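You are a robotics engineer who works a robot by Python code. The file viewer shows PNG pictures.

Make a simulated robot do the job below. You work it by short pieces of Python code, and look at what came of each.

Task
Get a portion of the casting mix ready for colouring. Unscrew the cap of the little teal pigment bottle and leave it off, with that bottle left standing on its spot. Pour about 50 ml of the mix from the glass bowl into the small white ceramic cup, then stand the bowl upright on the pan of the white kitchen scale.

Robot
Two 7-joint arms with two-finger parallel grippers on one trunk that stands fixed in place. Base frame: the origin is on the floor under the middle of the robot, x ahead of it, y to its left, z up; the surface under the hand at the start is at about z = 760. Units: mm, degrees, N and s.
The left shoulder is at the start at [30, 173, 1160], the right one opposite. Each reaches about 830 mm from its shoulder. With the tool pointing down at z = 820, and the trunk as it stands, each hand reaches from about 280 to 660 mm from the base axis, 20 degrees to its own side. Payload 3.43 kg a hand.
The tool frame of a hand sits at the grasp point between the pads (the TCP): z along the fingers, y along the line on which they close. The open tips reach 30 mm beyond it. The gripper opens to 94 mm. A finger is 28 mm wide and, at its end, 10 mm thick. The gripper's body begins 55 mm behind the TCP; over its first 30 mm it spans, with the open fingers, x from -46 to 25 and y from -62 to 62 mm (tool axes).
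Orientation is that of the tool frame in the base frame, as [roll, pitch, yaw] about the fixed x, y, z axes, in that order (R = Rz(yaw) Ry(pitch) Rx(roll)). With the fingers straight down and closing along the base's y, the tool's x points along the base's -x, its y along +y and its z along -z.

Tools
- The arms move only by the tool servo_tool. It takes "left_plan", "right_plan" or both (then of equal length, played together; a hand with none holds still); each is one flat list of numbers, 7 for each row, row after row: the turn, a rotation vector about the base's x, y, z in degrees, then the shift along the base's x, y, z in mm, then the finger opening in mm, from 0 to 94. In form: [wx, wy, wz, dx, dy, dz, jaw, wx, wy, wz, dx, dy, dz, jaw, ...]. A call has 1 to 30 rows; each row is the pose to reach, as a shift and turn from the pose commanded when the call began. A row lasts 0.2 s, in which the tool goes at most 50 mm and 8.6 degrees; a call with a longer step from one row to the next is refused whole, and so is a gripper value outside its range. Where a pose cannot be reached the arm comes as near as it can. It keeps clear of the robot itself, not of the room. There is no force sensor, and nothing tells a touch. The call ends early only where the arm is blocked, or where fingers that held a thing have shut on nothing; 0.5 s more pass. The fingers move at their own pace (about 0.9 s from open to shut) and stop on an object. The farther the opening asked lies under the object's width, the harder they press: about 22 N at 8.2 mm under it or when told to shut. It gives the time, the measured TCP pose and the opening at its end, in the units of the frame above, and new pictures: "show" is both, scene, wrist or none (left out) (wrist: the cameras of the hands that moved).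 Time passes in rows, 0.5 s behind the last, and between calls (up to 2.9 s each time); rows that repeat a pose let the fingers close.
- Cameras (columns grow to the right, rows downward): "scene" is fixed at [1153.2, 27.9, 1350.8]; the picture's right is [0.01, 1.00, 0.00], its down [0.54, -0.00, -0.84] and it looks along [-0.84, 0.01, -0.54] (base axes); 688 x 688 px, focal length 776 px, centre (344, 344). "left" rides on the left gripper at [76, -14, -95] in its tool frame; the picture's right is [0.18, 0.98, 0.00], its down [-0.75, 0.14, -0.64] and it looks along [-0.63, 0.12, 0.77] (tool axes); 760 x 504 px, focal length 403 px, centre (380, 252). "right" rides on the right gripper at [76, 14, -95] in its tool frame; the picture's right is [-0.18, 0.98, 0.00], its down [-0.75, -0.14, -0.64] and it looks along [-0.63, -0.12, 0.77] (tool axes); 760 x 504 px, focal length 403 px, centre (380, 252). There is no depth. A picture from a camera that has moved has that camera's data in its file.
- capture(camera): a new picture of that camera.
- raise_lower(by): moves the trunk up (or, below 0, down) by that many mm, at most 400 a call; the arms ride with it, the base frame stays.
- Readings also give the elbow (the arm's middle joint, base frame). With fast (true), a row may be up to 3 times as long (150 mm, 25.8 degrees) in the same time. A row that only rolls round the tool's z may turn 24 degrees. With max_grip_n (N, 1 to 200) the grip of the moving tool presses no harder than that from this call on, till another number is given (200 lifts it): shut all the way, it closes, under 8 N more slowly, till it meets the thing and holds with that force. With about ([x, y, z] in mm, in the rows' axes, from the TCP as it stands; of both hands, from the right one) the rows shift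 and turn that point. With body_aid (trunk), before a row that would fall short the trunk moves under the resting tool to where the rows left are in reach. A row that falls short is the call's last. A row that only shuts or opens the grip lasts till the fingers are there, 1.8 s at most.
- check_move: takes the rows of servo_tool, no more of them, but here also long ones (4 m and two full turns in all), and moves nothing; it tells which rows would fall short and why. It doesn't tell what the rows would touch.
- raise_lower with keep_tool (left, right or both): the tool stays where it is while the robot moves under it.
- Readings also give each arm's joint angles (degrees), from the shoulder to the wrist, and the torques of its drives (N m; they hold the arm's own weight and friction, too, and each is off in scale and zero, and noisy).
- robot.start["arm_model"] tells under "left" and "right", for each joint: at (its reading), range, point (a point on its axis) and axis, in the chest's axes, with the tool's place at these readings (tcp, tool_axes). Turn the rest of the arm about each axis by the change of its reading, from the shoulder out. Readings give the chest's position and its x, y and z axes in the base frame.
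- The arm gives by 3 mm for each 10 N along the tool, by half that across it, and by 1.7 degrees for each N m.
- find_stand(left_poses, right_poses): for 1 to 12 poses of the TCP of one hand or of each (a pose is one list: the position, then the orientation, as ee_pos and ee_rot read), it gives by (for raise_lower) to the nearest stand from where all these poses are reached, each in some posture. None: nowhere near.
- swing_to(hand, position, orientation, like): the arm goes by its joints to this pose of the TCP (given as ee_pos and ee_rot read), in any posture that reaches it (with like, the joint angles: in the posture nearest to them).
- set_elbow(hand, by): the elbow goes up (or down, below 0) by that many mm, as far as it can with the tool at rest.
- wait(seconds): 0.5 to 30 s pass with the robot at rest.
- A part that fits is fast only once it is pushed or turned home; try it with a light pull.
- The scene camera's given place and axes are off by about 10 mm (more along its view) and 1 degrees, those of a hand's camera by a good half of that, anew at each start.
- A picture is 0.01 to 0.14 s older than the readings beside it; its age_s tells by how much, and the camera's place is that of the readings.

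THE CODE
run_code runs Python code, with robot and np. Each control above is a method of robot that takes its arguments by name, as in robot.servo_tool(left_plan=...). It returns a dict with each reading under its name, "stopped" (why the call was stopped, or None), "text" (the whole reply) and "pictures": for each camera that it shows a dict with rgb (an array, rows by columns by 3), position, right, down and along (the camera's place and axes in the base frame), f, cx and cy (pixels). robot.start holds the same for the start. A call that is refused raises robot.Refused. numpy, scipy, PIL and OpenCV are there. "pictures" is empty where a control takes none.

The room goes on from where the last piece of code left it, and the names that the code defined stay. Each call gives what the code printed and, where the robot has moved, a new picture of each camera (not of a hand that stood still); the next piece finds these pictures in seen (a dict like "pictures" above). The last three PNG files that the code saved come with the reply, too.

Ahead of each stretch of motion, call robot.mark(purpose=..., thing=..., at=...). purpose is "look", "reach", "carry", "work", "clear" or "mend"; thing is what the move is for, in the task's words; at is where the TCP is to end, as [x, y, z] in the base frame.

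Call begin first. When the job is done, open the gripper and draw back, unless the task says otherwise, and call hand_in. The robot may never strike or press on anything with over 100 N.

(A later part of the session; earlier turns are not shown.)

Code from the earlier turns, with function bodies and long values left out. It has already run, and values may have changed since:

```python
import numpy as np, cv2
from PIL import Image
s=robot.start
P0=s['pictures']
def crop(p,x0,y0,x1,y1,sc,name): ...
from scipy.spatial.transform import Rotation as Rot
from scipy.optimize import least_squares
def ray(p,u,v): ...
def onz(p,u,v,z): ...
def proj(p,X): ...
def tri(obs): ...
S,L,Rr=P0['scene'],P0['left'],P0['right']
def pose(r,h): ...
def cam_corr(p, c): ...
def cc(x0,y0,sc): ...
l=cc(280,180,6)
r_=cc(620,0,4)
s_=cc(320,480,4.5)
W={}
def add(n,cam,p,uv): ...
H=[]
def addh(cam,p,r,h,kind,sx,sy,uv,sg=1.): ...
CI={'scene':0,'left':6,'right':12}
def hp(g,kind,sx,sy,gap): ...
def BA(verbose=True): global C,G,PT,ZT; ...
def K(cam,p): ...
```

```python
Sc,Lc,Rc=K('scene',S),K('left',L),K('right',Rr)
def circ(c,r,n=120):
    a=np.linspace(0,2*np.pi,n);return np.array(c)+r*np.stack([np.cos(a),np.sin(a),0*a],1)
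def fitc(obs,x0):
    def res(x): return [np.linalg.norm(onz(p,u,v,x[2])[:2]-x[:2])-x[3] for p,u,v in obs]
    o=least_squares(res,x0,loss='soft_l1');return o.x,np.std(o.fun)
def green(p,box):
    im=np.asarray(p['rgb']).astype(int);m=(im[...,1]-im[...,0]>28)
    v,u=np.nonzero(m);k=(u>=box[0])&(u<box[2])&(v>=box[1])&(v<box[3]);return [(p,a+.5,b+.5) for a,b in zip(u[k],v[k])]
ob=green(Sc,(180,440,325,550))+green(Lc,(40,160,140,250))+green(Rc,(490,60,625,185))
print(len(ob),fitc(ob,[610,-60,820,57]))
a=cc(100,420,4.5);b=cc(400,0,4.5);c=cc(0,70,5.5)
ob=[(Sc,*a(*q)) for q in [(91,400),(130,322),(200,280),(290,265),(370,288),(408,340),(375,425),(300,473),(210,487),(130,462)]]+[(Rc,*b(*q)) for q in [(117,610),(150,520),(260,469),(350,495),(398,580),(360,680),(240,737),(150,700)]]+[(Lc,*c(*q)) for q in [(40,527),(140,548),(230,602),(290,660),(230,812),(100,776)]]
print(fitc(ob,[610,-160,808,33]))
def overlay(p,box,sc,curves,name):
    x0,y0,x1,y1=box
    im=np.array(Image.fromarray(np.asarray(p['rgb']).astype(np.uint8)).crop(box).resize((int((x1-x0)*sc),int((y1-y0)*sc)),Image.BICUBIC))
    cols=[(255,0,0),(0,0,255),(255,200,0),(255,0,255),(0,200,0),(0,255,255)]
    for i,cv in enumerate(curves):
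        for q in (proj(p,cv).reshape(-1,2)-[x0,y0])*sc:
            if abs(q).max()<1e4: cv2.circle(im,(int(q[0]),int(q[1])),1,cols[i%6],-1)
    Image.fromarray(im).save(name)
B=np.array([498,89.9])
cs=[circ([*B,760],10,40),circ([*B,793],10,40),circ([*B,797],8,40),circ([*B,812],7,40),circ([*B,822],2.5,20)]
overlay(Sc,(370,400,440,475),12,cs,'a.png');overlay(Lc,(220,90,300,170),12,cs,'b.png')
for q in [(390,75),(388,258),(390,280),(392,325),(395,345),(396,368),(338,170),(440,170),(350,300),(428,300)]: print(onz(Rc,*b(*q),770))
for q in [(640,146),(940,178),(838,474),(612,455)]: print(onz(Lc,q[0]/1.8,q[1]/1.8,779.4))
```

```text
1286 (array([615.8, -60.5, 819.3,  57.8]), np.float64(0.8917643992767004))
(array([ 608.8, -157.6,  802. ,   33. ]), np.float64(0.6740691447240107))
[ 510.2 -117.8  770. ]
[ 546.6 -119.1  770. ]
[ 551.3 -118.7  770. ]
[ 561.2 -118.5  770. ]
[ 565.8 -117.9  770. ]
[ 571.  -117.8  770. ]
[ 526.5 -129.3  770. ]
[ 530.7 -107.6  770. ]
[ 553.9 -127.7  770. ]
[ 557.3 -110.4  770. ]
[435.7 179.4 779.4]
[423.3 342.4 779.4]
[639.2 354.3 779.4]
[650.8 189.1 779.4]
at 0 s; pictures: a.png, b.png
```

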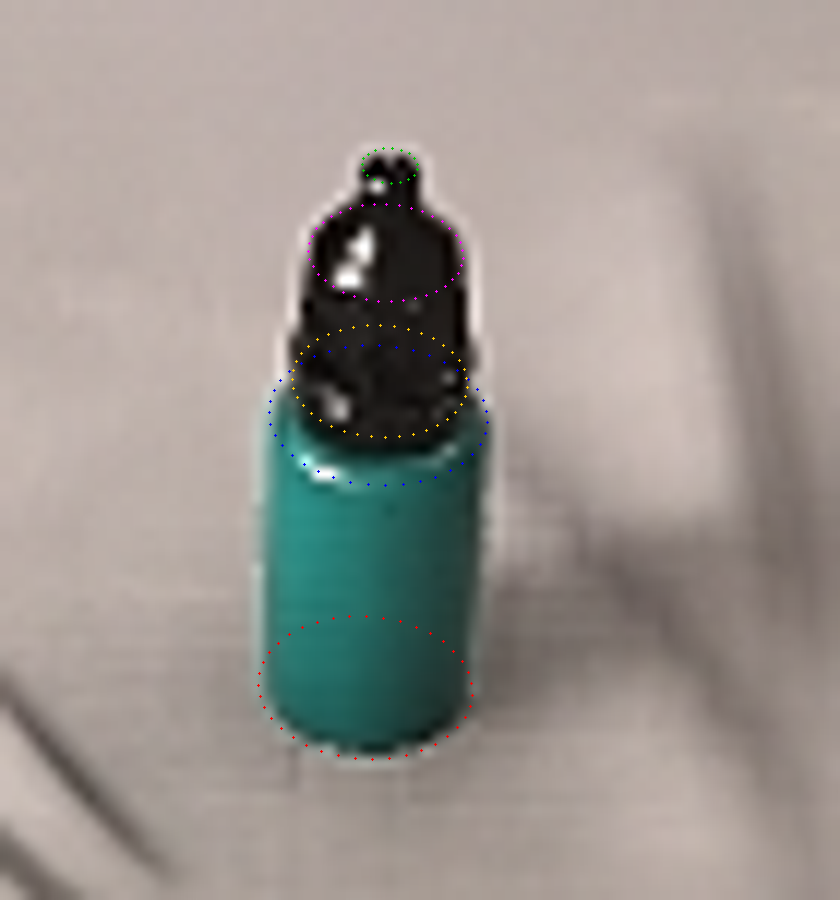

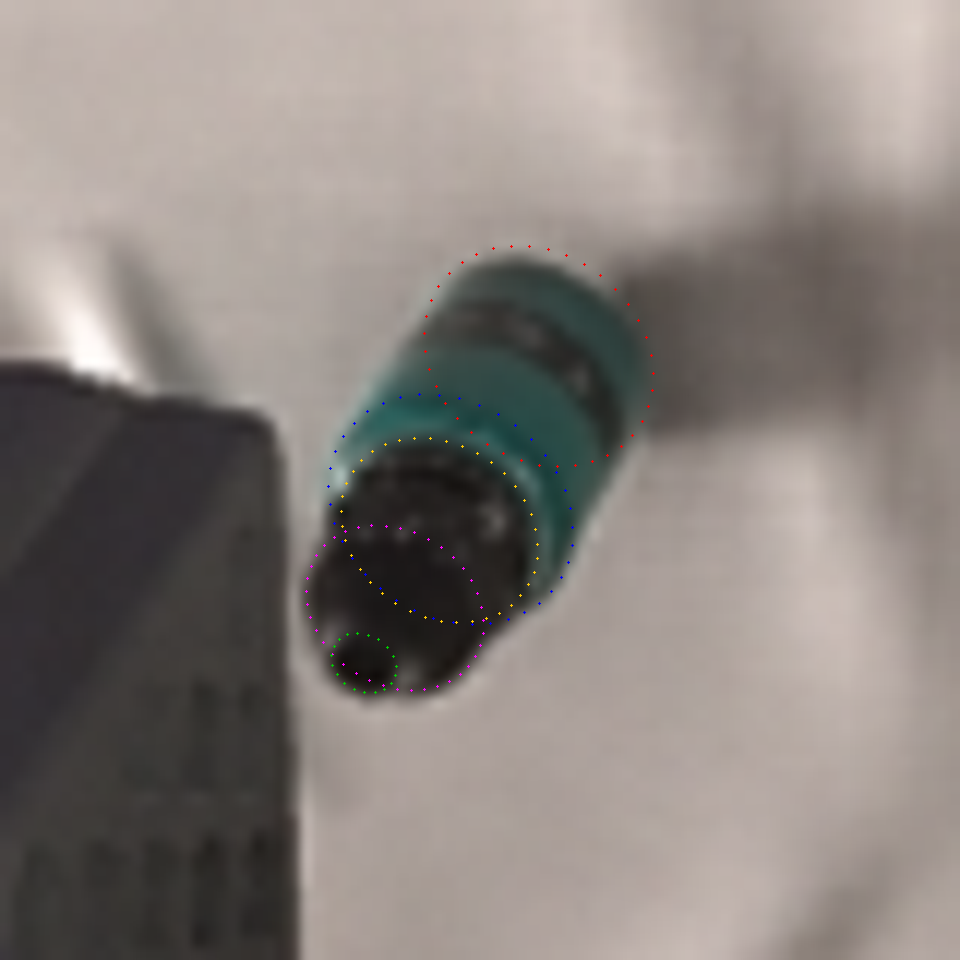

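```python
BW=np.array([615.8,-60.5]);CP=np.array([608.8,-157.6])
cs=[circ([*BW,819.3],57.8),circ([*BW,782],55),circ([*BW,763],55),circ([*CP,802],33,70),circ([*CP,765],29,70),circ([*CP,761],32,70)]
overlay(Sc,(180,440,330,590),7,cs[:3],'a.png');overlay(Sc,(110,465,210,565),10,cs[3:],'b.png');overlay(Rc,(410,50,640,190),5.5,cs,'c.png')
```

```text
at 0 s; pictures: a.png, b.png, c.png
```

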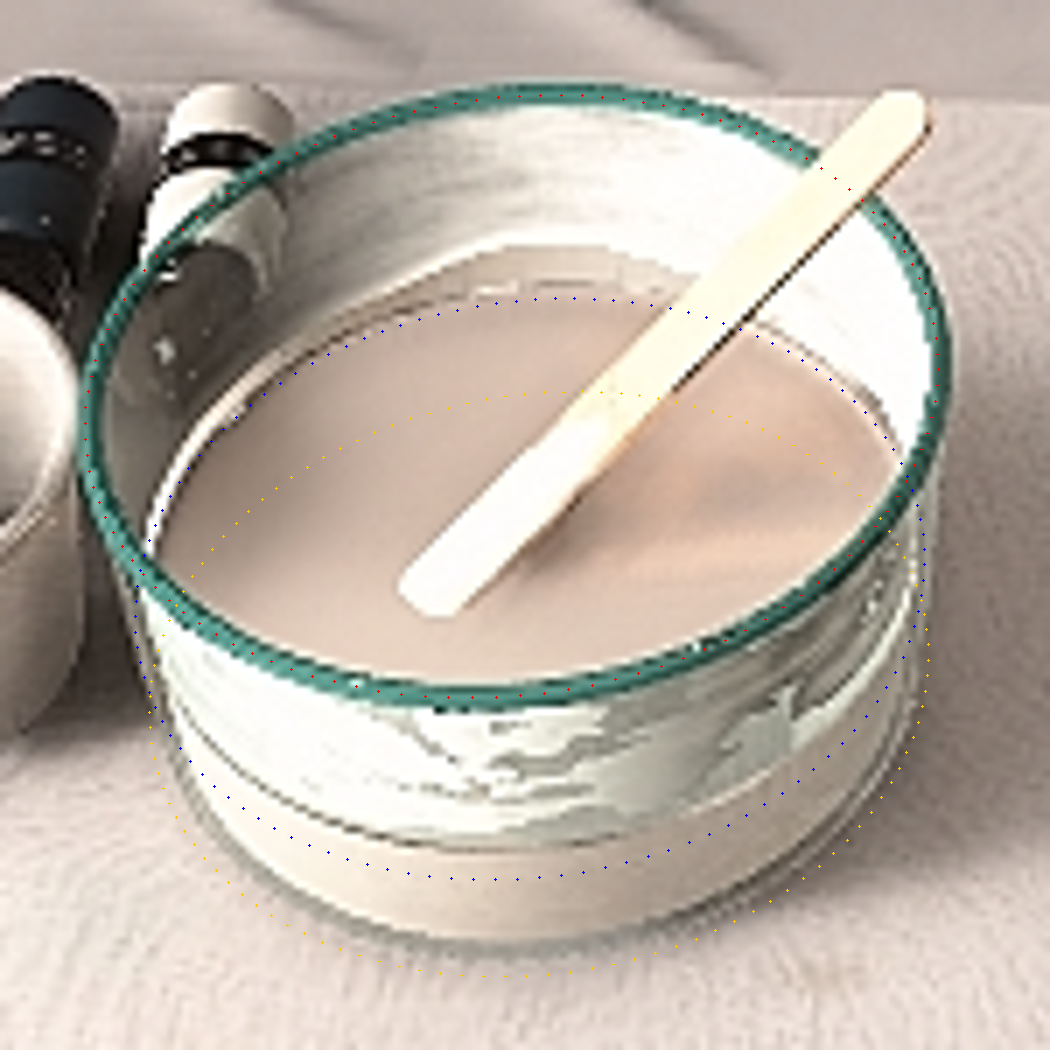

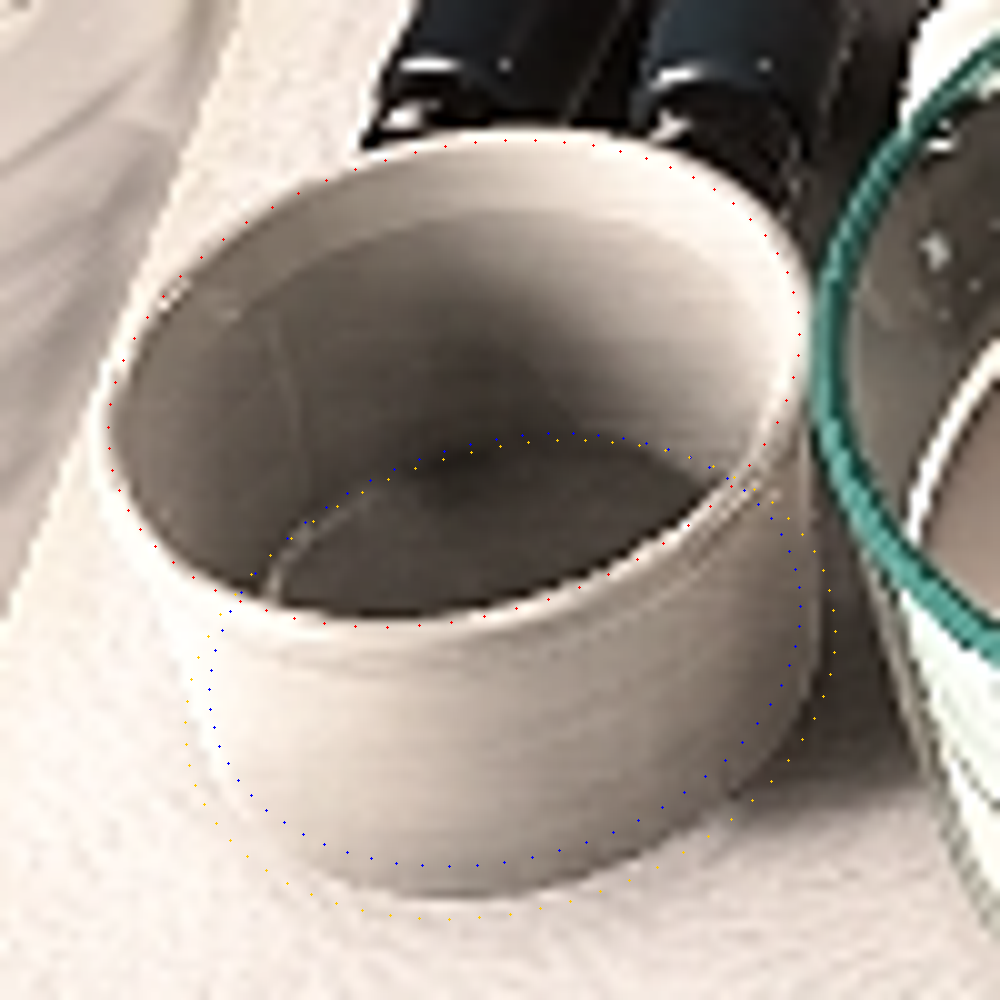

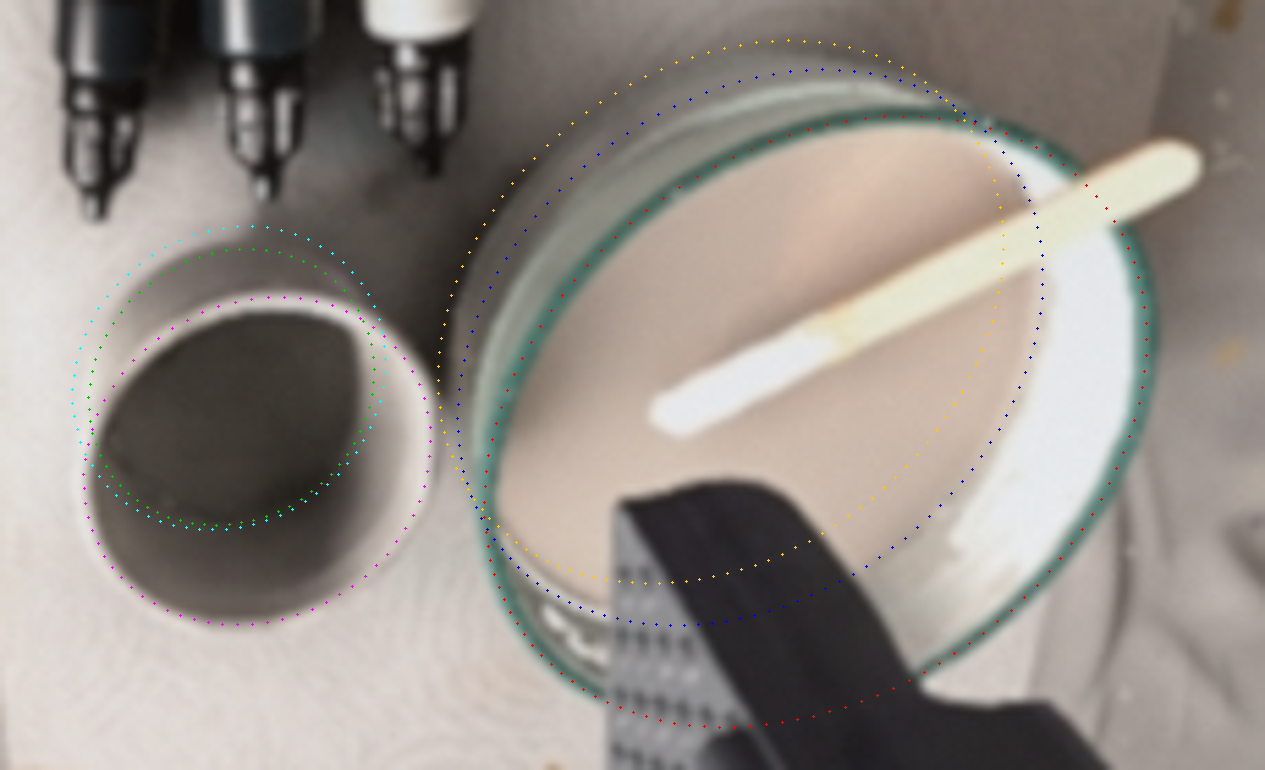

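```python
for uv in [(45,399),(302,397),(400,396.5),(550,396)]: print(onz(Sc,*uv,760))
for uv in [(220,0),(468,39.5),(760,97)]: print(onz(Lc,*uv,760))
print('stick',onz(Sc,180+420/7,440+605/7,785),onz(Rc,410+660/5.5,50+425/5.5,785))
cmd={h:[np.array(s[h+'_ee_pos'],float),Rot.from_euler('xyz',s[h+'_ee_rot'],degrees=True),94.] for h in('left','right')}
DOWN=Rot.from_matrix(np.diag([-1.,1,-1]))
def RZ(a): return Rot.from_euler('z',a,degrees=True)
def RY(a): return Rot.from_euler('y',a,degrees=True)
def RX(a): return Rot.from_euler('x',a,degrees=True)
def ease(t,k=0.3):
    t=np.clip(t,0,1);v=1/(1-k)
    return v*t*t/(2*k) if t<k else (1-v*(1-t)**2/(2*k) if t>1-k else v*(t-k/2))
def rows(h,path):
    p0,R0,_=cmd[h];out=[]
    for p,R,j in path: out+=list(np.degrees((R*R0.inv()).as_rotvec()))+list(np.array(p)-p0)+[j]
    return [float(x) for x in out]
def steps(h,path):
    q=[cmd[h]]+list(path)
    return round(max(np.linalg.norm(np.array(b[0])-a[0]) for a,b in zip(q,q[1:])),1),round(max(np.degrees((b[1]*a[1].inv()).magnitude()) for a,b in zip(q,q[1:])),1)
def show(r):
    print('t',r['time_s'],'stopped',r['stopped'],'chest',r.get('chest position'))
    for h in('left','right'): print(h,r[h+'_ee_pos'],r[h+'_ee_rot'],r[h+'_finger_gap'],'q',r[h+'_joint angles'],'tq',r[h+'_joint torques'],'cmd',cmd[h][0])
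def go(left=None,right=None,**kw):
    global last
    a={h+'_plan':rows(h,p) for h,p in(('left',left),('right',right)) if p}
    kw.setdefault('show','none')
    r=robot.servo_tool(**a,**kw);last=r
    for h,p in(('left',left),('right',right)):
        if p: cmd[h]=[np.array(p[-1][0],float),p[-1][1],p[-1][2]]
    show(r)
    if r['stopped']: print(r['text'])
    return r
def chk(left=None,right=None):
    for h,p in(('left',left),('right',right)):
        if p: print(h,steps(h,p))
    print(robot.check_move(**{h+'_plan':rows(h,p) for h,p in(('left',left),('right',right)) if p})['text'])
def P6(p,R): return [float(x) for x in list(p)+list(R.as_euler('xyz',degrees=True))]
E=24
RH=RY(-(90-E))*DOWN; zH=RH.as_matrix()[:,2]
pH=np.array([B[0]+4,B[1],763+14*np.cos(np.radians(E))])-30*zH
print(zH,pH)
pH0=pH-38*zH
pC0=np.array([*B,880.])
N=20
def ap(N):
    lp=[];rp=[]
    for i in range(1,N+1):
        a=ease(i/(N-3));b=ease(i/N)
        lp.append((cmd['left'][0]*(1-a)+pH0*a,RY(-(90-E)*ease(i/(N-6)))*DOWN,94+(46-94)*min(1,i/8)))
        p=cmd['right'][0]*(1-b)+pC0*b;p[2]=cmd['right'][0][2]+(pC0[2]-cmd['right'][0][2])*b**1.6
        rp.append((p,RZ(-105*b)*DOWN,94+(40-94)*min(1,i/8)))
    return lp,rp
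lp,rp=ap(N);chk(lp,rp)
r=robot.check_move(left_plan=rows('left',lp),right_plan=rows('right',rp));print({k:v for k,v in r.items() if k!='text'})
```

```text
[ 384.8 -345.2  760. ]
[384.4 -25.3 760. ]
[384.8  96.9 760. ]
[385.9 283.8 760. ]
[394.2  50.9 760. ]
[385.7 278.1 760. ]
[383.9 588.1 760. ]
stick [624.8 -75.1 785. ] [622.6 -77.  785. ]
[ 0.9  0.  -0.4] [474.6  89.9 788. ]
left (np.float64(26.4), np.float64(6.7))
right (np.float64(31.0), np.float64(7.5))
left hand would fall short: row 10, 11, 12, 13, 14, 15, 16, 17, 18, 19, 20 (row 10: joint 4, 5 at its end (1 is at the shoulder); short by 9.0 mm and 2.0 degrees; another posture of the arm reaches the last pose; with body_aid the robot looks for a place from which the rows are in reach)
{'stopped': None, 'left hand would fall short': 'row 10, 11, 12, 13, 14, 15, 16, 17, 18, 19, 20 (row 10: joint 4, 5 at its end (1 is at the shoulder); short by 9.0 mm and 2.0 degrees; another posture of the arm reaches the last pose; with body_aid the robot looks for a place from which the rows are in reach)', 'pictures': {}}
at 0 s; pictures: scene
```

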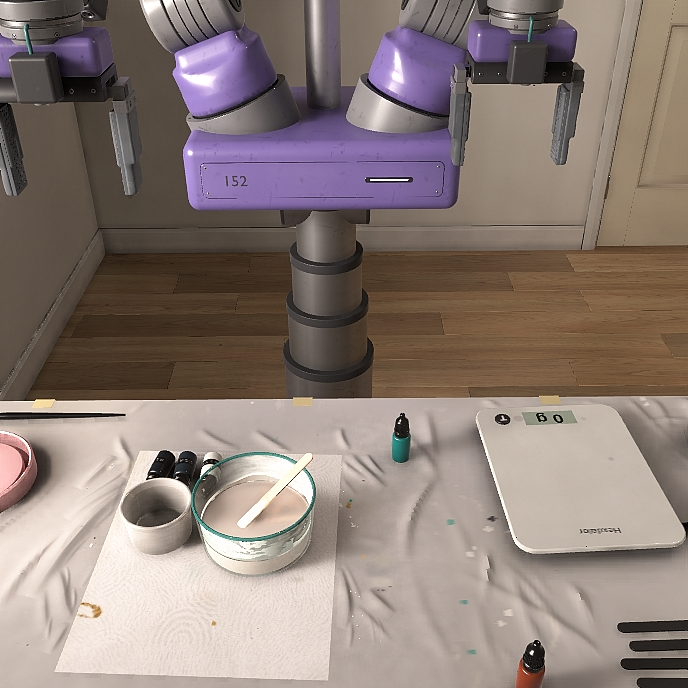

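```python
AM=s['arm_model'];chest=np.array(s['chest position'],float)
def fk(h,q,full=False):
    m=AM[h];R=np.eye(3);t=np.zeros(3);pts=[];ax=[]
    for i in range(7):
        a=np.array(m['axis'][i]);a/=np.linalg.norm(a);p=np.array(m['point'][i])
        pts.append(R@p+t+chest);ax.append(R@a)
        Ri=Rot.from_rotvec(a*np.radians(q[i]-m['at'][i])).as_matrix()
        t=R@(p-Ri@p)+t;R=R@Ri
    P=R@np.array(m['tcp'])+t+chest;RR=R@np.array(m['tool_axes']).T
    return (P,RR,np.array(pts),np.array(ax)) if full else (P,RR)
def ik(h,q,p,R,it=30):
    q=np.array(q,float);rg=np.array(AM[h]['range'])
    for _ in range(it):
        P,RR,pts,ax=fk(h,q,True)
        e=np.r_[(p-P)/300,(R*Rot.from_matrix(RR).inv()).as_rotvec()]
        if np.linalg.norm(e)<2e-4:break
        J=np.r_[np.cross(ax,P-pts).T/300,ax.T]
        dq=J.T@np.linalg.solve(J@J.T+1e-3*np.eye(6),e)
        lim=((q>=rg[:,1])&(dq>0))|((q<=rg[:,0])&(dq<0))
        if lim.any(): J[:,lim]=0;dq=J.T@np.linalg.solve(J@J.T+1e-3*np.eye(6),e)
        q=np.clip(q+np.clip(np.degrees(dq),-5,5),rg[:,0],rg[:,1])
    return q,np.linalg.norm(e[:3])*300,np.degrees(np.linalg.norm(e[3:]))
def sim(h,q,path,every=3):
    for i,(p,R,j) in enumerate(path):
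        q,e,a=ik(h,q,p,R)
        if every and (i%every==every-1 or i==len(path)-1): print(i+1,q,round(e,1),round(a,1),'elbow',fk(h,q,True)[2][3],'wrist',fk(h,q,True)[2][5])
    return q
qL=s['left_joint angles'];qR=s['right_joint angles']
def holdpose(yaw,E=24,d=4):
    R=RZ(yaw)*RY(-(90-E))*DOWN;z=R.as_matrix()[:,2]
    return np.array([*B,763+14*np.cos(np.radians(E))])+RZ(yaw).apply([d,0,0])-30*z,R,z
def line(a,b,n,k=0.3,rotpow=1.):
    w=(b[1]*a[1].inv()).as_rotvec();out=[]
    for i in range(1,n+1):
        t=ease(i/n,k);out.append((np.array(a[0])*(1-t)+np.array(b[0])*t,Rot.from_rotvec(w*t**rotpow)*a[1],b[2]))
    return out
for h,q in(('left',qL),('right',qR)):
  for yaw in ((0,-15) if h=='left' else (0,15)):
    p,R,z=holdpose(yaw)
    path=line(cmd[h],(p-38*z,R,46),20)+[(p,R,46)]
    print(h,yaw);sim(h,q,path,4);chk(**{h:path})
```

```text
left 0
4 [ -2.8  13.7   1.7 124.7 -32.5  41.3  28. ] 0.0 0.0 elbow [ 140.6  273.4 1448.8] wrist [ 364.1  187.5 1268.5]
8 [-51.6  36.9 -54.9 137.7 -63.3  -8.5  69.2] 0.0 0.0 elbow [ 183.4  121.5 1441.1] wrist [ 320.   159.3 1177. ]
12 [-58.5  78.5 -56.7 141.1 -14.9 -51.8  55. ] 0.0 0.0 elbow [ 222.7  -51.2 1290.7] wrist [ 280.5  128.4 1057.9]
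16 [-59.3 102.9 -43.8 129.6  20.9 -65.5  52.4] 0.0 0.0 elbow [ 208.9  -95.9 1155.8] wrist [257.2 100.2 934.3]
20 [-59.4 110.2 -40.4 122.2  32.6 -67.6  49.5] 0.0 0.0 elbow [ 199.2  -98.1 1114. ] wrist [252.6  89.9 886.8]
21 [-55.6 111.8 -44.  114.4  30.7 -63.3  48.1] 0.0 0.0 elbow [ 214.4  -85.9 1102.9] wrist [287.3  89.9 871.4]
left (np.float64(38.0), np.float64(4.7))
every row is in reach
left -15
4 [ -1.8  13.5   2.  124.6 -31.2  41.   25. ] 0.0 0.0 elbow [ 139.7  275.2 1448.6] wrist [ 364.4  192.1 1268.5]
8 [-41.3  30.7 -46.5 137.4 -60.7  -6.7  56.4] 0.0 0.0 elbow [ 186.6  168.8 1444.3] wrist [ 321.7  178.8 1176.9]
12 [-42.6  65.8 -50.4 141.1 -21.4 -56.9  33.3] 0.0 0.0 elbow [ 271.9   39.  1328.5] wrist [ 284.6  166.9 1057.7]
16 [-32.7  88.1 -38.4 130.3  -0.9 -84.8  24.5] 0.0 0.0 elbow [ 314.1   22.6 1197.4] wrist [264.3 157.  934.2]
20 [-29.6  95.6 -35.8 123.1   4.1 -91.5  22.3] 0.0 0.0 elbow [ 317.1   23.8 1151.2] wrist [260.9 153.4 886.8]
21 [-28.7  96.3 -36.2 115.2   3.7 -84.7  21.9] 0.0 0.0 elbow [ 318.5   27.  1146.1] wrist [294.5 144.4 871.4]
left (np.float64(38.0), np.float64(4.8))
every row is in reach
right 0
4 [  1.4  27.6   7.1  99.1 -30.4  52.6  22.2] 0.0 0.0 elbow [ 210.8 -264.3 1413.3] wrist [ 469.4 -184.6 1284.4]
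8 [-27.6  34.3 -19.7 120.  -59.8  14.4  65.7] 0.1 0.0 elbow [ 221.3 -175.7 1422.2] wrist [ 394.9 -105.1 1188.3]
12 [-74.8  86.4 -58.6 126.4 -23.7 -32.1  81.7] 0.0 0.0 elbow [ 143.8  112.7 1266.3] wrist [ 322.1  -18.5 1064.2]
16 [-96.2 118.  -51.3 113.1  15.1 -23.1  85.9] 0.0 0.0 elbow [  28.1  145.6 1094.1] wrist [268.3  61.  936. ]
20 [-93.1 118.  -43.8 103.7  56.8 -25.3  44. ] 0.0 0.0 elbow [  39.7  144.7 1090.6] wrist [252.6  89.9 886.8]
21 [-83.2 118.  -45.2  96.3  58.  -28.2  36.4] 0.0 0.0 elbow [  87.4  139.3 1089.2] wrist [287.3  89.9 871.4]
right (np.float64(38.0), np.float64(4.7))
every row is in reach
right 15
4 [  2.4  27.5   7.7  99.  -29.5  52.5  19.9] 0.0 0.0 elbow [ 210.3 -267.1 1412.6] wrist [ 469.8 -189.2 1284.4]
8 [-20.1  32.4 -13.9 120.3 -57.7  12.8  55.7] 0.0 0.0 elbow [ 222.5 -201.7 1419.7] wrist [ 396.6 -124.6 1188.2]
12 [-63.9  76.8 -53.6 129.  -20.5 -41.3  58.5] 0.0 0.0 elbow [ 195.9   67.  1303.8] wrist [ 326.2  -56.9 1064. ]
16 [-76.7 105.2 -44.2 119.1  18.7 -52.   55.2] 0.0 0.0 elbow [ 124.3  138.4 1157.3] wrist [275.4   4.2 935.9]
20 [-81.3 113.9 -41.1 111.3  33.1 -51.5  50.8] 0.0 0.0 elbow [  96.3  141.5 1109.3] wrist [261.   26.4 886.9]
21 [-76.5 116.6 -44.7 102.7  32.2 -47.7  49.4] 0.0 0.0 elbow [ 119.   132.9 1094. ] wrist [294.5  35.4 871.4]
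right (np.float64(38.0), np.float64(4.8))
every row is in reach
at 0 s; pictures: scene
```

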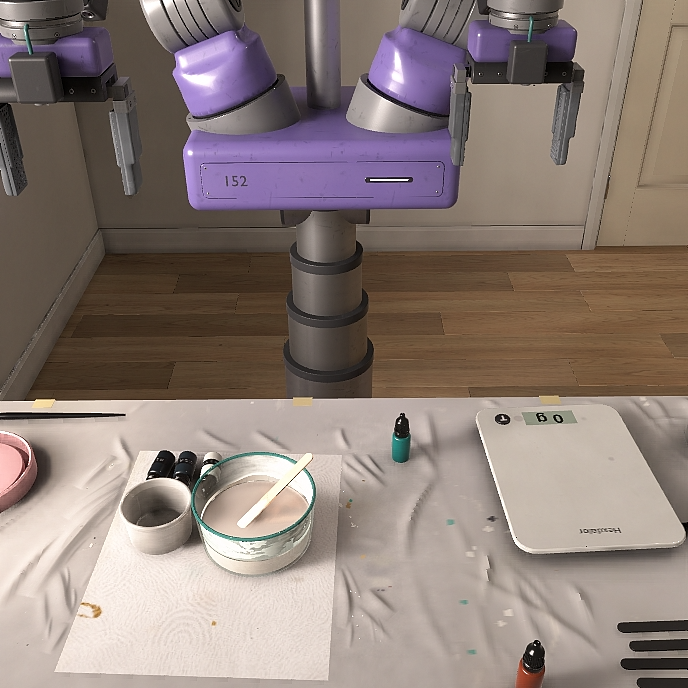

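```python
def ap(yaw,N=20,ry=-105):
    p,R,z=holdpose(yaw)
    lp=line(cmd['left'],(p-38*z,R,46),N);rp=[]
    for i in range(1,N+1):
        b=ease(i/N)
        q=cmd['right'][0]*(1-b)+pC0*b;q[2]=cmd['right'][0][2]+(pC0[2]-cmd['right'][0][2])*b**1.6
        rp.append((q,RZ(ry*b)*DOWN,40))
    return lp,rp,p,R
for yaw in(0,-15,-22):
    lp,rp,p,R=ap(yaw);print('yaw',yaw)
    l2=lp+[(p,R,46)]*7;r2=rp+[(np.array([*B,833]),RZ(-105+55*i)*DOWN,16) for i in range(7)]
    chk(l2,r2)
    # probe j7 of left
    for sg in(1,-1):
        chk(lp+[(lp[-1][0],lp[-1][1]*RZ(sg*20*i),46) for i in range(1,11)])
chk(right=rp+[(np.array([*B,833]),RZ(-105-5*i)*DOWN,16) for i in range(10)])
```

```text
yaw 0
left (np.float64(38.0), np.float64(4.7))
right (np.float64(47.0), np.float64(55.0))
every row is in reach
left (np.float64(22.4), np.float64(20.0))
every row is in reach
left (np.float64(22.4), np.float64(20.0))
every row is in reach
yaw -15
left (np.float64(38.0), np.float64(4.8))
right (np.float64(47.0), np.float64(55.0))
right hand would fall short: row 27 (row 27: the arm would meet the other arm; short by 0.0 mm and 8.0 degrees; another posture of the arm reaches the last pose; with body_aid the robot looks for a place from which the rows are in reach)
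left (np.float64(22.1), np.float64(20.0))
every row is in reach
left (np.float64(22.1), np.float64(20.0))
every row is in reach
yaw -22
left (np.float64(38.0), np.float64(4.9))
right (np.float64(47.0), np.float64(55.0))
every row is in reach
left (np.float64(22.0), np.float64(20.0))
every row is in reach
left (np.float64(22.0), np.float64(20.0))
every row is in reach
right (np.float64(47.0), np.float64(7.5))
every row is in reach
at 0 s; pictures: scene
```

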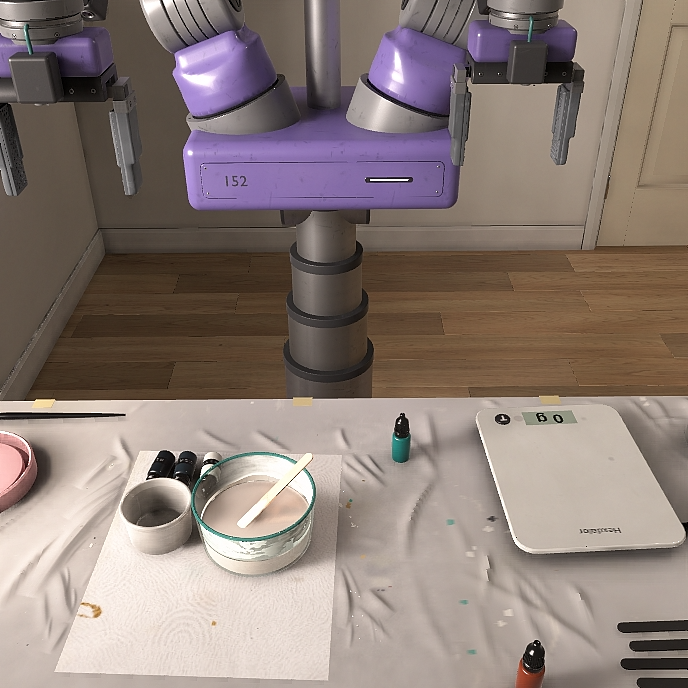

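```python
lp,rp,pH,RH=ap(-15,20,-100)
robot.mark(purpose='reach',thing='teal pigment bottle and its cap',at=[float(x) for x in pH])
r1=go(lp,rp)
```

```text
t 4.7 stopped None chest [0.0, 1.3, 1160.1]
left [442.2, 106.5, 802.6] [179.9, 66.0, 165.1] 45.7 q [-30.7, 96.6, -36.8, 123.1, 5.0, -91.4, 24.1] tq [-3.18, -13.51, -2.65, 0.67, 0.35, -1.39, 0.08] cmd [441.9 104.9 803.4]
right [498.5, 89.3, 880.2] [-180.0, 0.2, 79.9] 40.5 q [-31.8, 73.2, -10.8, 72.3, -10.6, 44.9, 136.0] tq [-8.21, -12.28, 1.05, -6.89, -0.06, 0.07, -0.06] cmd [498.   89.9 880. ]
at 5 s; pictures: scene, right, left
```

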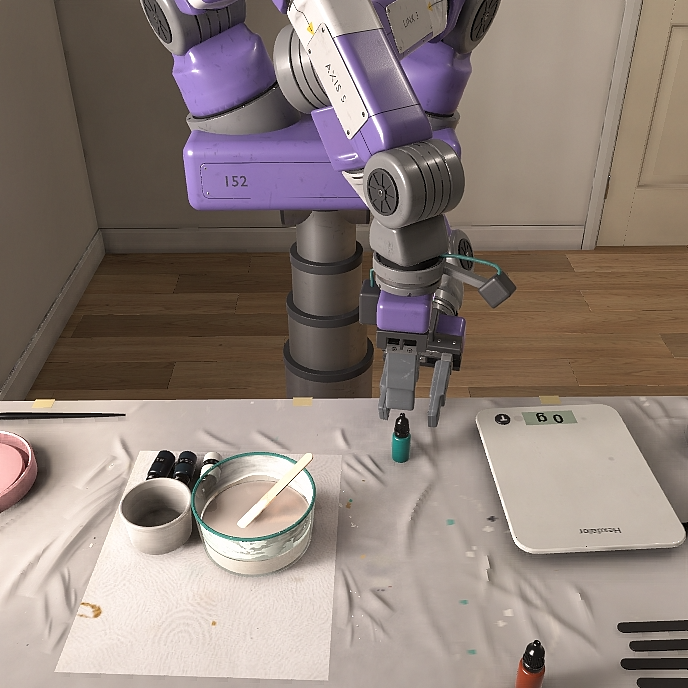

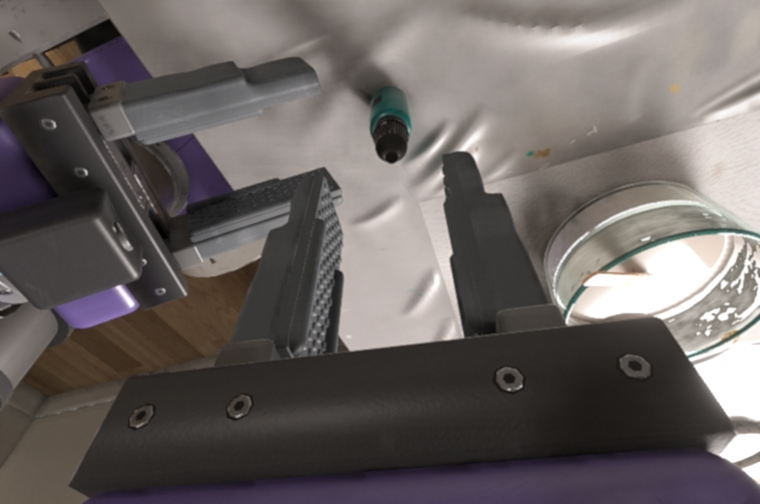

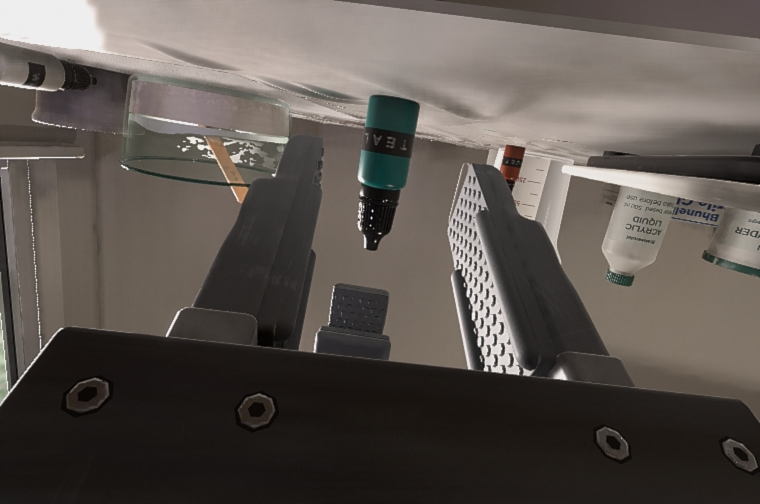

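```python
P1=dict(seen);S1,L1,R1=P1['scene'],P1['left'],P1['right']
cs=[circ([*B,760],10,40),circ([*B,793],10,40),circ([*B,797],8,40),circ([*B,812],7,40),circ([*B,822],2.5,20)]
def tips(r,h):
    t,R=pose(r,h);return np.array([t+R@hp(G,'tip',sx,sy,r[h+'_finger_gap']) for sx in(-1,1) for sy in(-1,1)])
cs.append(np.r_[tips(r1,'left'),tips(r1,'right')])
overlay(K('left',L1),(280,80,500,330),4.4,cs,'a.png');overlay(K('right',R1),(280,50,490,260),5,cs,'b.png');overlay(K('scene',S1),(350,260,530,470),5,cs,'c.png')
for h,p in(('left',L1),('right',R1)):
    t,R=pose(r1,h);print(R.T@(p['position']-t)); t,R=pose(s,h);print(R.T@(P0[h]['position']-t))
print(r1['left_elbow'],r1['right_elbow'])
```

```text
[ 74.8 -15.3 -94.6]
[ 76.  -14.1 -94.3]
[ 76.8  13.9 -95.5]
[ 75.6  14.5 -96.3]
[315.5, 16.1, 1147.8] [307.4, -42.5, 1272.1]
at 5 s; pictures: a.png, b.png, c.png
```

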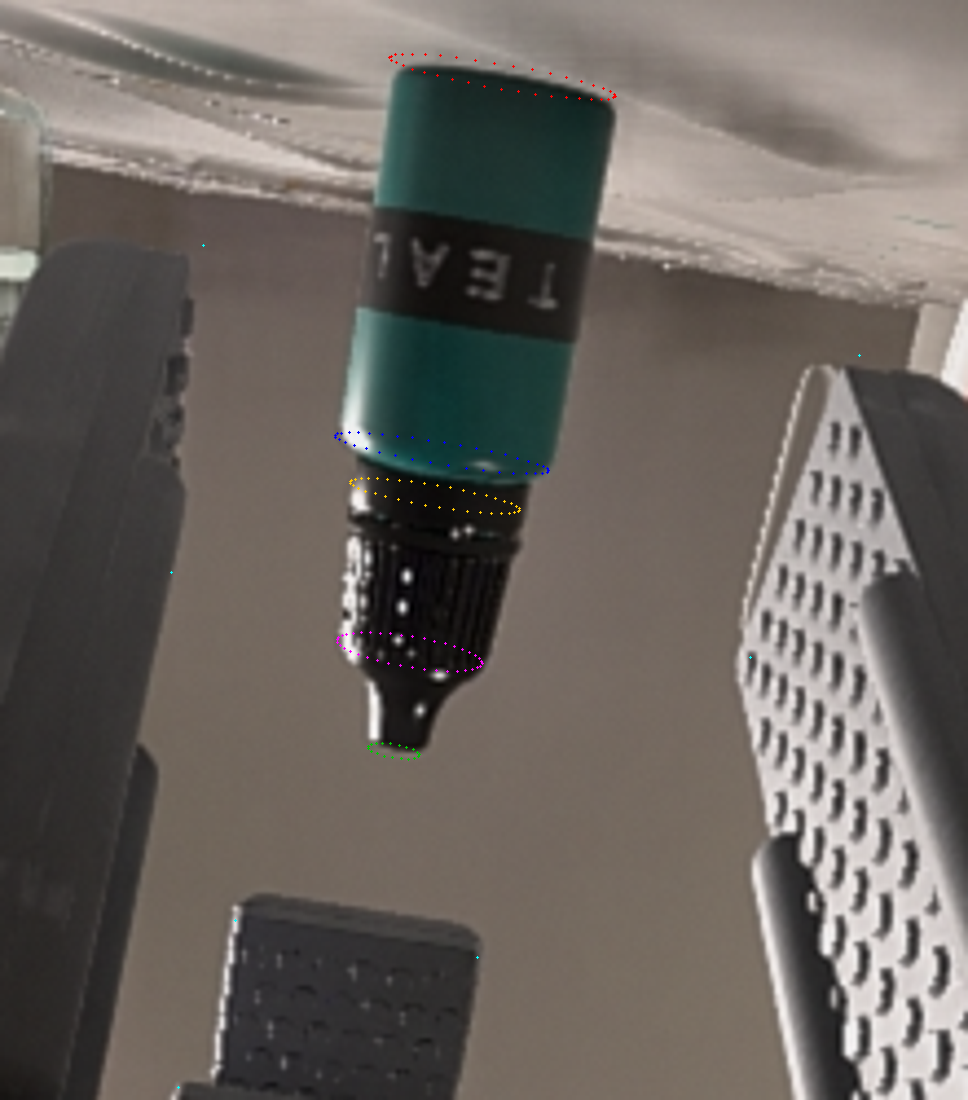

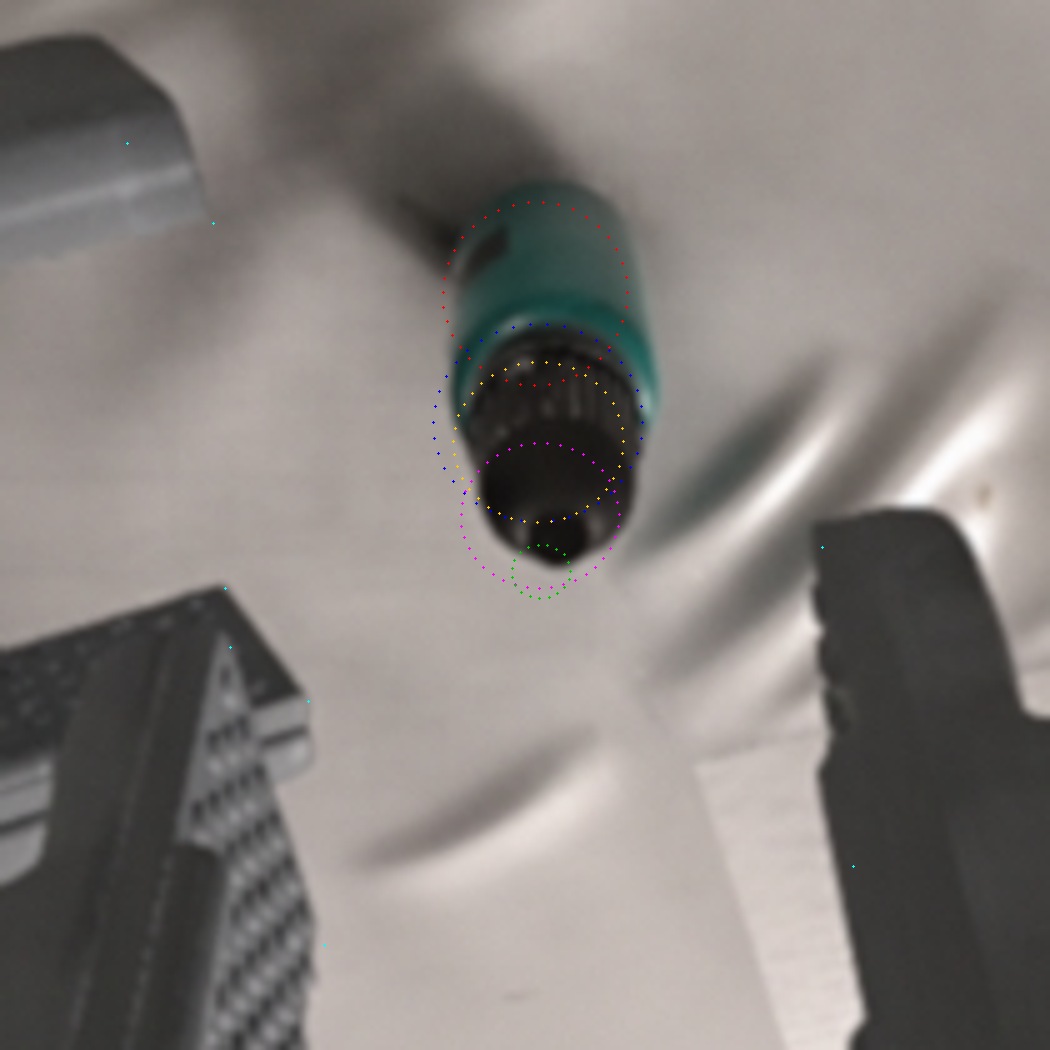

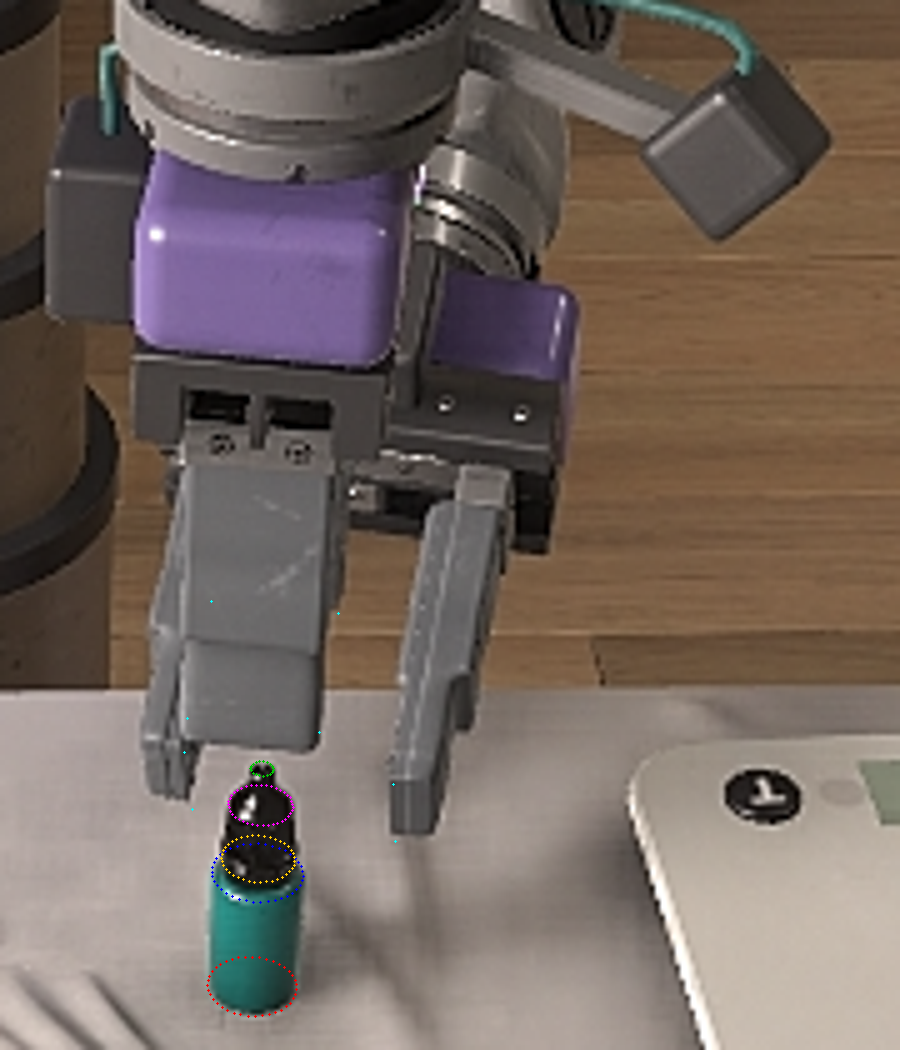

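```python
MNT={'left':np.array([76,-14,-95.]),'right':np.array([76,14,-95.])}
AX={}
for h in MNT:
    t,R=pose(s,h);p=P0[h];AX[h]=R.T@np.stack([p['right'],p['down'],p['along']],1)
def smooth(p,r,h,c=None):
    # average the independent noisy estimates of the hand's place
    t,R=pose(r,h);ts=[t,np.array(p['position'])-R@MNT[h]]+([c] if c is not None else [])
    tm=np.mean(ts,0);p['position']=tm+R@MNT[h];r[h+'_ee_pos']=list(tm);print(h,ts)
r1=dict(r1);smooth(L1,r1,'left',cmd['left'][0]);smooth(R1,r1,'right',cmd['right'][0])
a=cc(280,80,4.4);b=cc(280,50,5);c=cc(350,260,5)
add('tip','left',L1,a(397,745));add('tip','right',R1,b(557,538))
add('T_base','left',L1,a(506,84));add('T_base','right',R1,b(549,268));add('T_base','scene',S,(370+365/12,400+685/12))
add('T_ts','right',R1,(530,154));add('T_or','right',R1,(675,88))
add('T_pc','right',R1,b(695,765));add('T_pc','left',L,(360/1.8,189/1.8));add('T_pc','scene',S,(342,455))
addh('right',R1,r1,'left','tip',1,-1,b(224,584),2);addh('right',R1,r1,'left','tip',-1,-1,b(307,696),2);addh('right',R1,r1,'left','tip',-1,1,b(208,218),2)
addh('left',L1,r1,'right','tip',-1,1,a(233,905),2);addh('left',L1,r1,'right','tip',1,1,a(481,945),2)
addh('right',R1,r1,'left','s2',-1,1,(49,124),1.5);addh('right',R1,r1,'left','s1',-1,1,(81,172.5),1.5);addh('right',R1,r1,'left','s2',-1,-1,(160,291),1.5)
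addh('scene',S1,r1,'left','s1',-1,1,c(446,404),.7);addh('scene',S1,r1,'left','s2',-1,1,c(522,413),.7)
addh('right',R1,r1,'right','tip',1,1,b(813,522),2);addh('right',R1,r1,'right','tip',1,-1,b(224,628),2)
addh('left',L1,r1,'left','tip',1,-1,a(190,254),2);addh('left',L1,r1,'left','tip',1,1,a(838,366),2)
BA(False);print(PT['tip'],PT['T_base'],PT['tare'])
```

```text
left [array([442.2, 106.5, 802.6]), array([442.7, 105. , 803.5]), array([441.9, 104.9, 803.4])]
right [array([498.5,  89.3, 880.2]), array([498.5,  90.1, 880.7]), array([498. ,  89.9, 880. ])]
{'scene': array([-0.04,  4.11, -3.35, -0.71, -0.35,  0.  ]), 'left': array([-2.94,  1.13,  9.94, -0.03, -0.19,  0.12]), 'right': array([-2.69, -2.46, -4.37, -0.55, -0.28, -0.04])} ZT 760.3387535478088 0.5632343532000706 G [ 24.24  21.61  39.33 -64.31  13.75   0.89  29.46]
[('tip(-1, 1)', 'left', array([-1.5, -0.4])), ('tip(1, 1)', 'right', array([-1.3, -1.3])), ('tip(-1, 1)', 'right', array([-2.1, -4.7])), ('tip(1, -1)', 'right', array([-1.1, -3.2])), ('tip(-1, -1)', 'right', array([-0. , -3.8])), ('tip(-1, 1)', 'left', array([-0.1,  3. ])), ('tip(1, 1)', 'left', array([-2. ,  2.3])), ('tip(1, 1)', 'right', array([1.3, 1.9])), ('tip(1, -1)', 'left', array([-1.6, -0.9]))]
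[499.8  90.8 822.1] [500.1  90.7 760.4] [456.3 210.9 779.4]
at 5 s; pictures: none, as the robot has not moved
```

```python
B=np.array([499.9,90.7])
Sc=K('scene',S1);t,R=pose(r1,'right')
def onplane(p,u,v,P,n):
    o,d=ray(p,u,v);return o+d*((P-o)@n)/(d@n)
cam=R1
for q in [(718,241),(642,152),(722,92),(797,170)]:
    X=onplane(Sc,*c(*q),cam['position']+12*cam['right'],cam['right']);print(R.T@(X-t))
print('edge',onz(Sc,440,398,760.3),onz(K('left',L1),700,32,760.3),onz(K('left',L1),700,46,760.3),K('left',L1)['position'])
pH,RH,zH=holdpose(-13,22.5,3.5);print(pH)
for q in [(87,-2,-85),(81,-2,-77),(64,-2,-102)]: print(pH+RH.apply(q))
lp=line(cmd['left'],(pH,RH,34),7)
rp=line(cmd['right'],(np.array([*B,833.]),RZ(-120)*DOWN,30),7)
chk(lp+[(pH,RH,20)]*14,rp+[(np.array([*B,833]),RZ(-120+23*i)*DOWN,16) for i in range(1,15)])
```

```text
[ 82.6  27.4 -99.2]
[  67.    24.5 -115. ]
[  80.    27.  -130.1]
[  94.9   29.7 -116.8]
edge [390.8 146.7 760.3] [385.5 140.4 760.3] [390.1 142.8 760.3] [333.6 118.1 776.6]
[476.3  96.1 787.4]
[366.9 119.4 739.6]
[376.3 117.2 742. ]
[360.2 120.9 767.3]
left (np.float64(8.0), np.float64(0.5))
right (np.float64(9.6), np.float64(23.0))
right hand would fall short: row 16, 17, 18, 19, 20, 21 (row 16: the arm would meet the other arm; short by 0.0 mm and 129.0 degrees; another posture of the arm reaches the last pose; with body_aid the robot looks for a place from which the rows are in reach)
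at 5 s; pictures: scene
```

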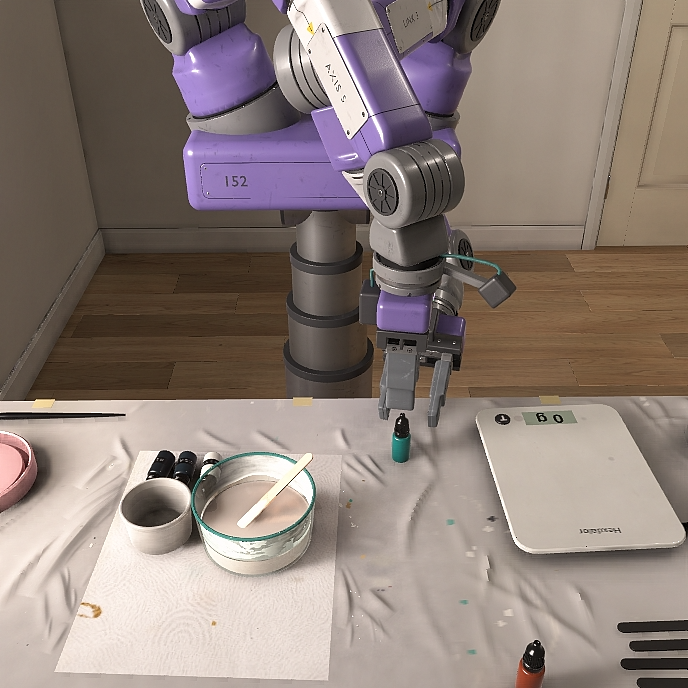

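```python
qL=sim('left',r1['left_joint angles'],lp,7)
def segd(a,b,c_,d):
    t=np.linspace(0,1,40)[:,None];A=a+(b-a)*t;Bb=c_+(d-c_)*t;return np.linalg.norm(A[:,None]-Bb[None],axis=2).min()
def armd(qL,qR):
    l=fk('left',qL,True)[2];r=fk('right',qR,True)[2]
    return np.array([segd(l[i],l[j],r[k],r[m]) for i,j in((1,3),(3,5)) for k,m in((1,3),(3,5))])
print(armd(r1['left_joint angles'],r1['right_joint angles']))
q=sim('right',r1['right_joint angles'],rp,7);print(armd(qL,q))
for i in range(1,15):
    q=sim('right',q,[(np.array([*B,833]),RZ(-120+23*i)*DOWN,16)],1);print('   ',armd(qL,q))
for yaw in(-15,-18,-21):
    p,R,z=holdpose(yaw,22.5,3.5);l_=line(cmd['left'],(p,R,34),7)
    chk(l_+[(p,R,20)]*14,rp+[(np.array([*B,833]),RZ(-120+23*i)*DOWN,16) for i in range(1,15)])
```

```text
7 [-29.7  97.7 -35.8 114.5   7.5 -85.2  22.9] 0.0 0.0 elbow [ 314.7   20.4 1140.3] wrist [291.8 138.8 865.9]
[136.6  83.8 136.6  83.8]
7 [-32.2  80.  -14.8  68.8  -4.5  41.4 151.9] 0.0 0.0 elbow [ 308.8  -25.1 1237.7] wrist [ 499.9   90.7 1038. ]
[107.7  64.5 107.7  64.5]
1 [-27.5  79.1  -6.8  68.8 -17.   42.4 136.3] 0.0 0.0 elbow [ 318.7  -44.3 1235. ] wrist [ 499.9   90.7 1038. ]
    [114.8  72.6 114.8  72.6]
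1 [-22.6  78.9   1.6  68.8 -29.3  44.4 120.3] 0.0 0.0 elbow [ 328.1  -63.8 1228.9] wrist [ 499.9   90.7 1038. ]
    [123.   81.4 123.   81.4]
1 [-17.6  79.4  10.3  68.8 -40.9  47.5 103.4] 0.0 0.0 elbow [ 336.5  -83.3 1219.3] wrist [ 499.9   90.7 1038. ]
    [132.   90.8 132.   90.8]
1 [-12.7  80.6  18.9  68.8 -51.6  51.4  85.3] 0.0 0.0 elbow [ 343.3 -101.5 1206.5] wrist [ 499.9   90.7 1038. ]
    [141.3  99.9 141.3  99.9]
1 [ -8.3  82.5  26.7  68.8 -60.6  55.6  65.8] 0.0 0.0 elbow [ 348.2 -116.9 1191.9] wrist [ 499.9   90.7 1038. ]
    [149.8 108.1 149.8 108.1]
1 [ -4.8  84.5  33.4  68.8 -67.8  59.5  45. ] 0.0 0.0 elbow [ 351.1 -128.9 1177.6] wrist [ 499.9   90.7 1038. ]
    [157.1 114.9 157.1 114.9]
1 [ -2.1  86.4  38.7  68.8 -73.5  62.9  23.4] 0.0 0.0 elbow [ 352.6 -137.5 1164.8] wrist [ 499.9   90.7 1038. ]
    [162.9 120.2 162.9 120.2]
1 [ -0.1  88.1  42.9  68.8 -77.7  65.6   1.1] 0.0 0.0 elbow [ 353.2 -143.5 1154.1] wrist [ 499.9   90.7 1038. ]
    [167.2 124.1 167.2 124.1]
1 [  1.3  89.5  46.   68.8 -80.9  67.7 -21.4] 0.0 0.0 elbow [ 353.2 -147.5 1145.6] wrist [ 499.9   90.7 1038. ]
    [170.5 127.  170.5 127. ]
1 [  2.4  90.7  48.3  68.8 -83.2  69.4 -44.2] 0.0 0.0 elbow [ 353.1 -150.3 1139.1] wrist [ 499.9   90.7 1038. ]
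    [172.9 129.2 172.9 129.2]
1 [  3.1  91.5  50.1  68.8 -85.   70.6 -67. ] 0.0 0.0 elbow [ 352.8 -152.2 1134.1] wrist [ 499.8   90.7 1038. ]
    [174.7 130.7 174.7 130.6]
1 [  3.6  92.2  51.4  68.8 -86.3  71.5 -90. ] 0.0 0.0 elbow [ 352.6 -153.5 1130.4] wrist [ 499.8   90.7 1038. ]
    [176.  131.8 176.  131.6]
1 [   4.    92.7   52.3   68.8  -87.2   72.2 -112.9] 0.0 0.0 elbow [ 352.4 -154.4 1127.6] wrist [ 499.9   90.7 1038. ]
    [176.9 132.6 176.9 132.4]
1 [   4.3   93.    53.    68.8  -87.9   72.7 -135.9] 0.0 0.0 elbow [ 352.2 -155.  1125.5] wrist [ 499.9   90.7 1038. ]
    [177.6 133.2 177.6 132.9]
left (np.float64(8.0), np.float64(0.3))
right (np.float64(9.6), np.float64(23.0))
right hand would fall short: row 16, 17, 18, 19, 20, 21 (row 16: the arm would meet the other arm; short by 0.0 mm and 132.0 degrees; another posture of the arm reaches the last pose; with body_aid the robot looks for a place from which the rows are in reach)
left (np.float64(8.0), np.float64(0.7))
right (np.float64(9.6), np.float64(23.0))
right hand would fall short: row 16, 17, 18, 19, 20, 21 (row 16: the arm would meet the other arm; short by 0.0 mm and 114.0 degrees; another posture of the arm reaches the last pose; with body_aid the robot looks for a place from which the rows are in reach)
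left (np.float64(8.0), np.float64(1.3))
right (np.float64(9.6), np.float64(23.0))
right hand would fall short: row 16, 17, 18, 19, 20, 21 (row 16: the arm would meet the other arm; short by 0.0 mm and 129.0 degrees; another posture of the arm reaches the last pose; with body_aid the robot looks for a place from which the rows are in reach)
at 5 s; pictures: scene
```

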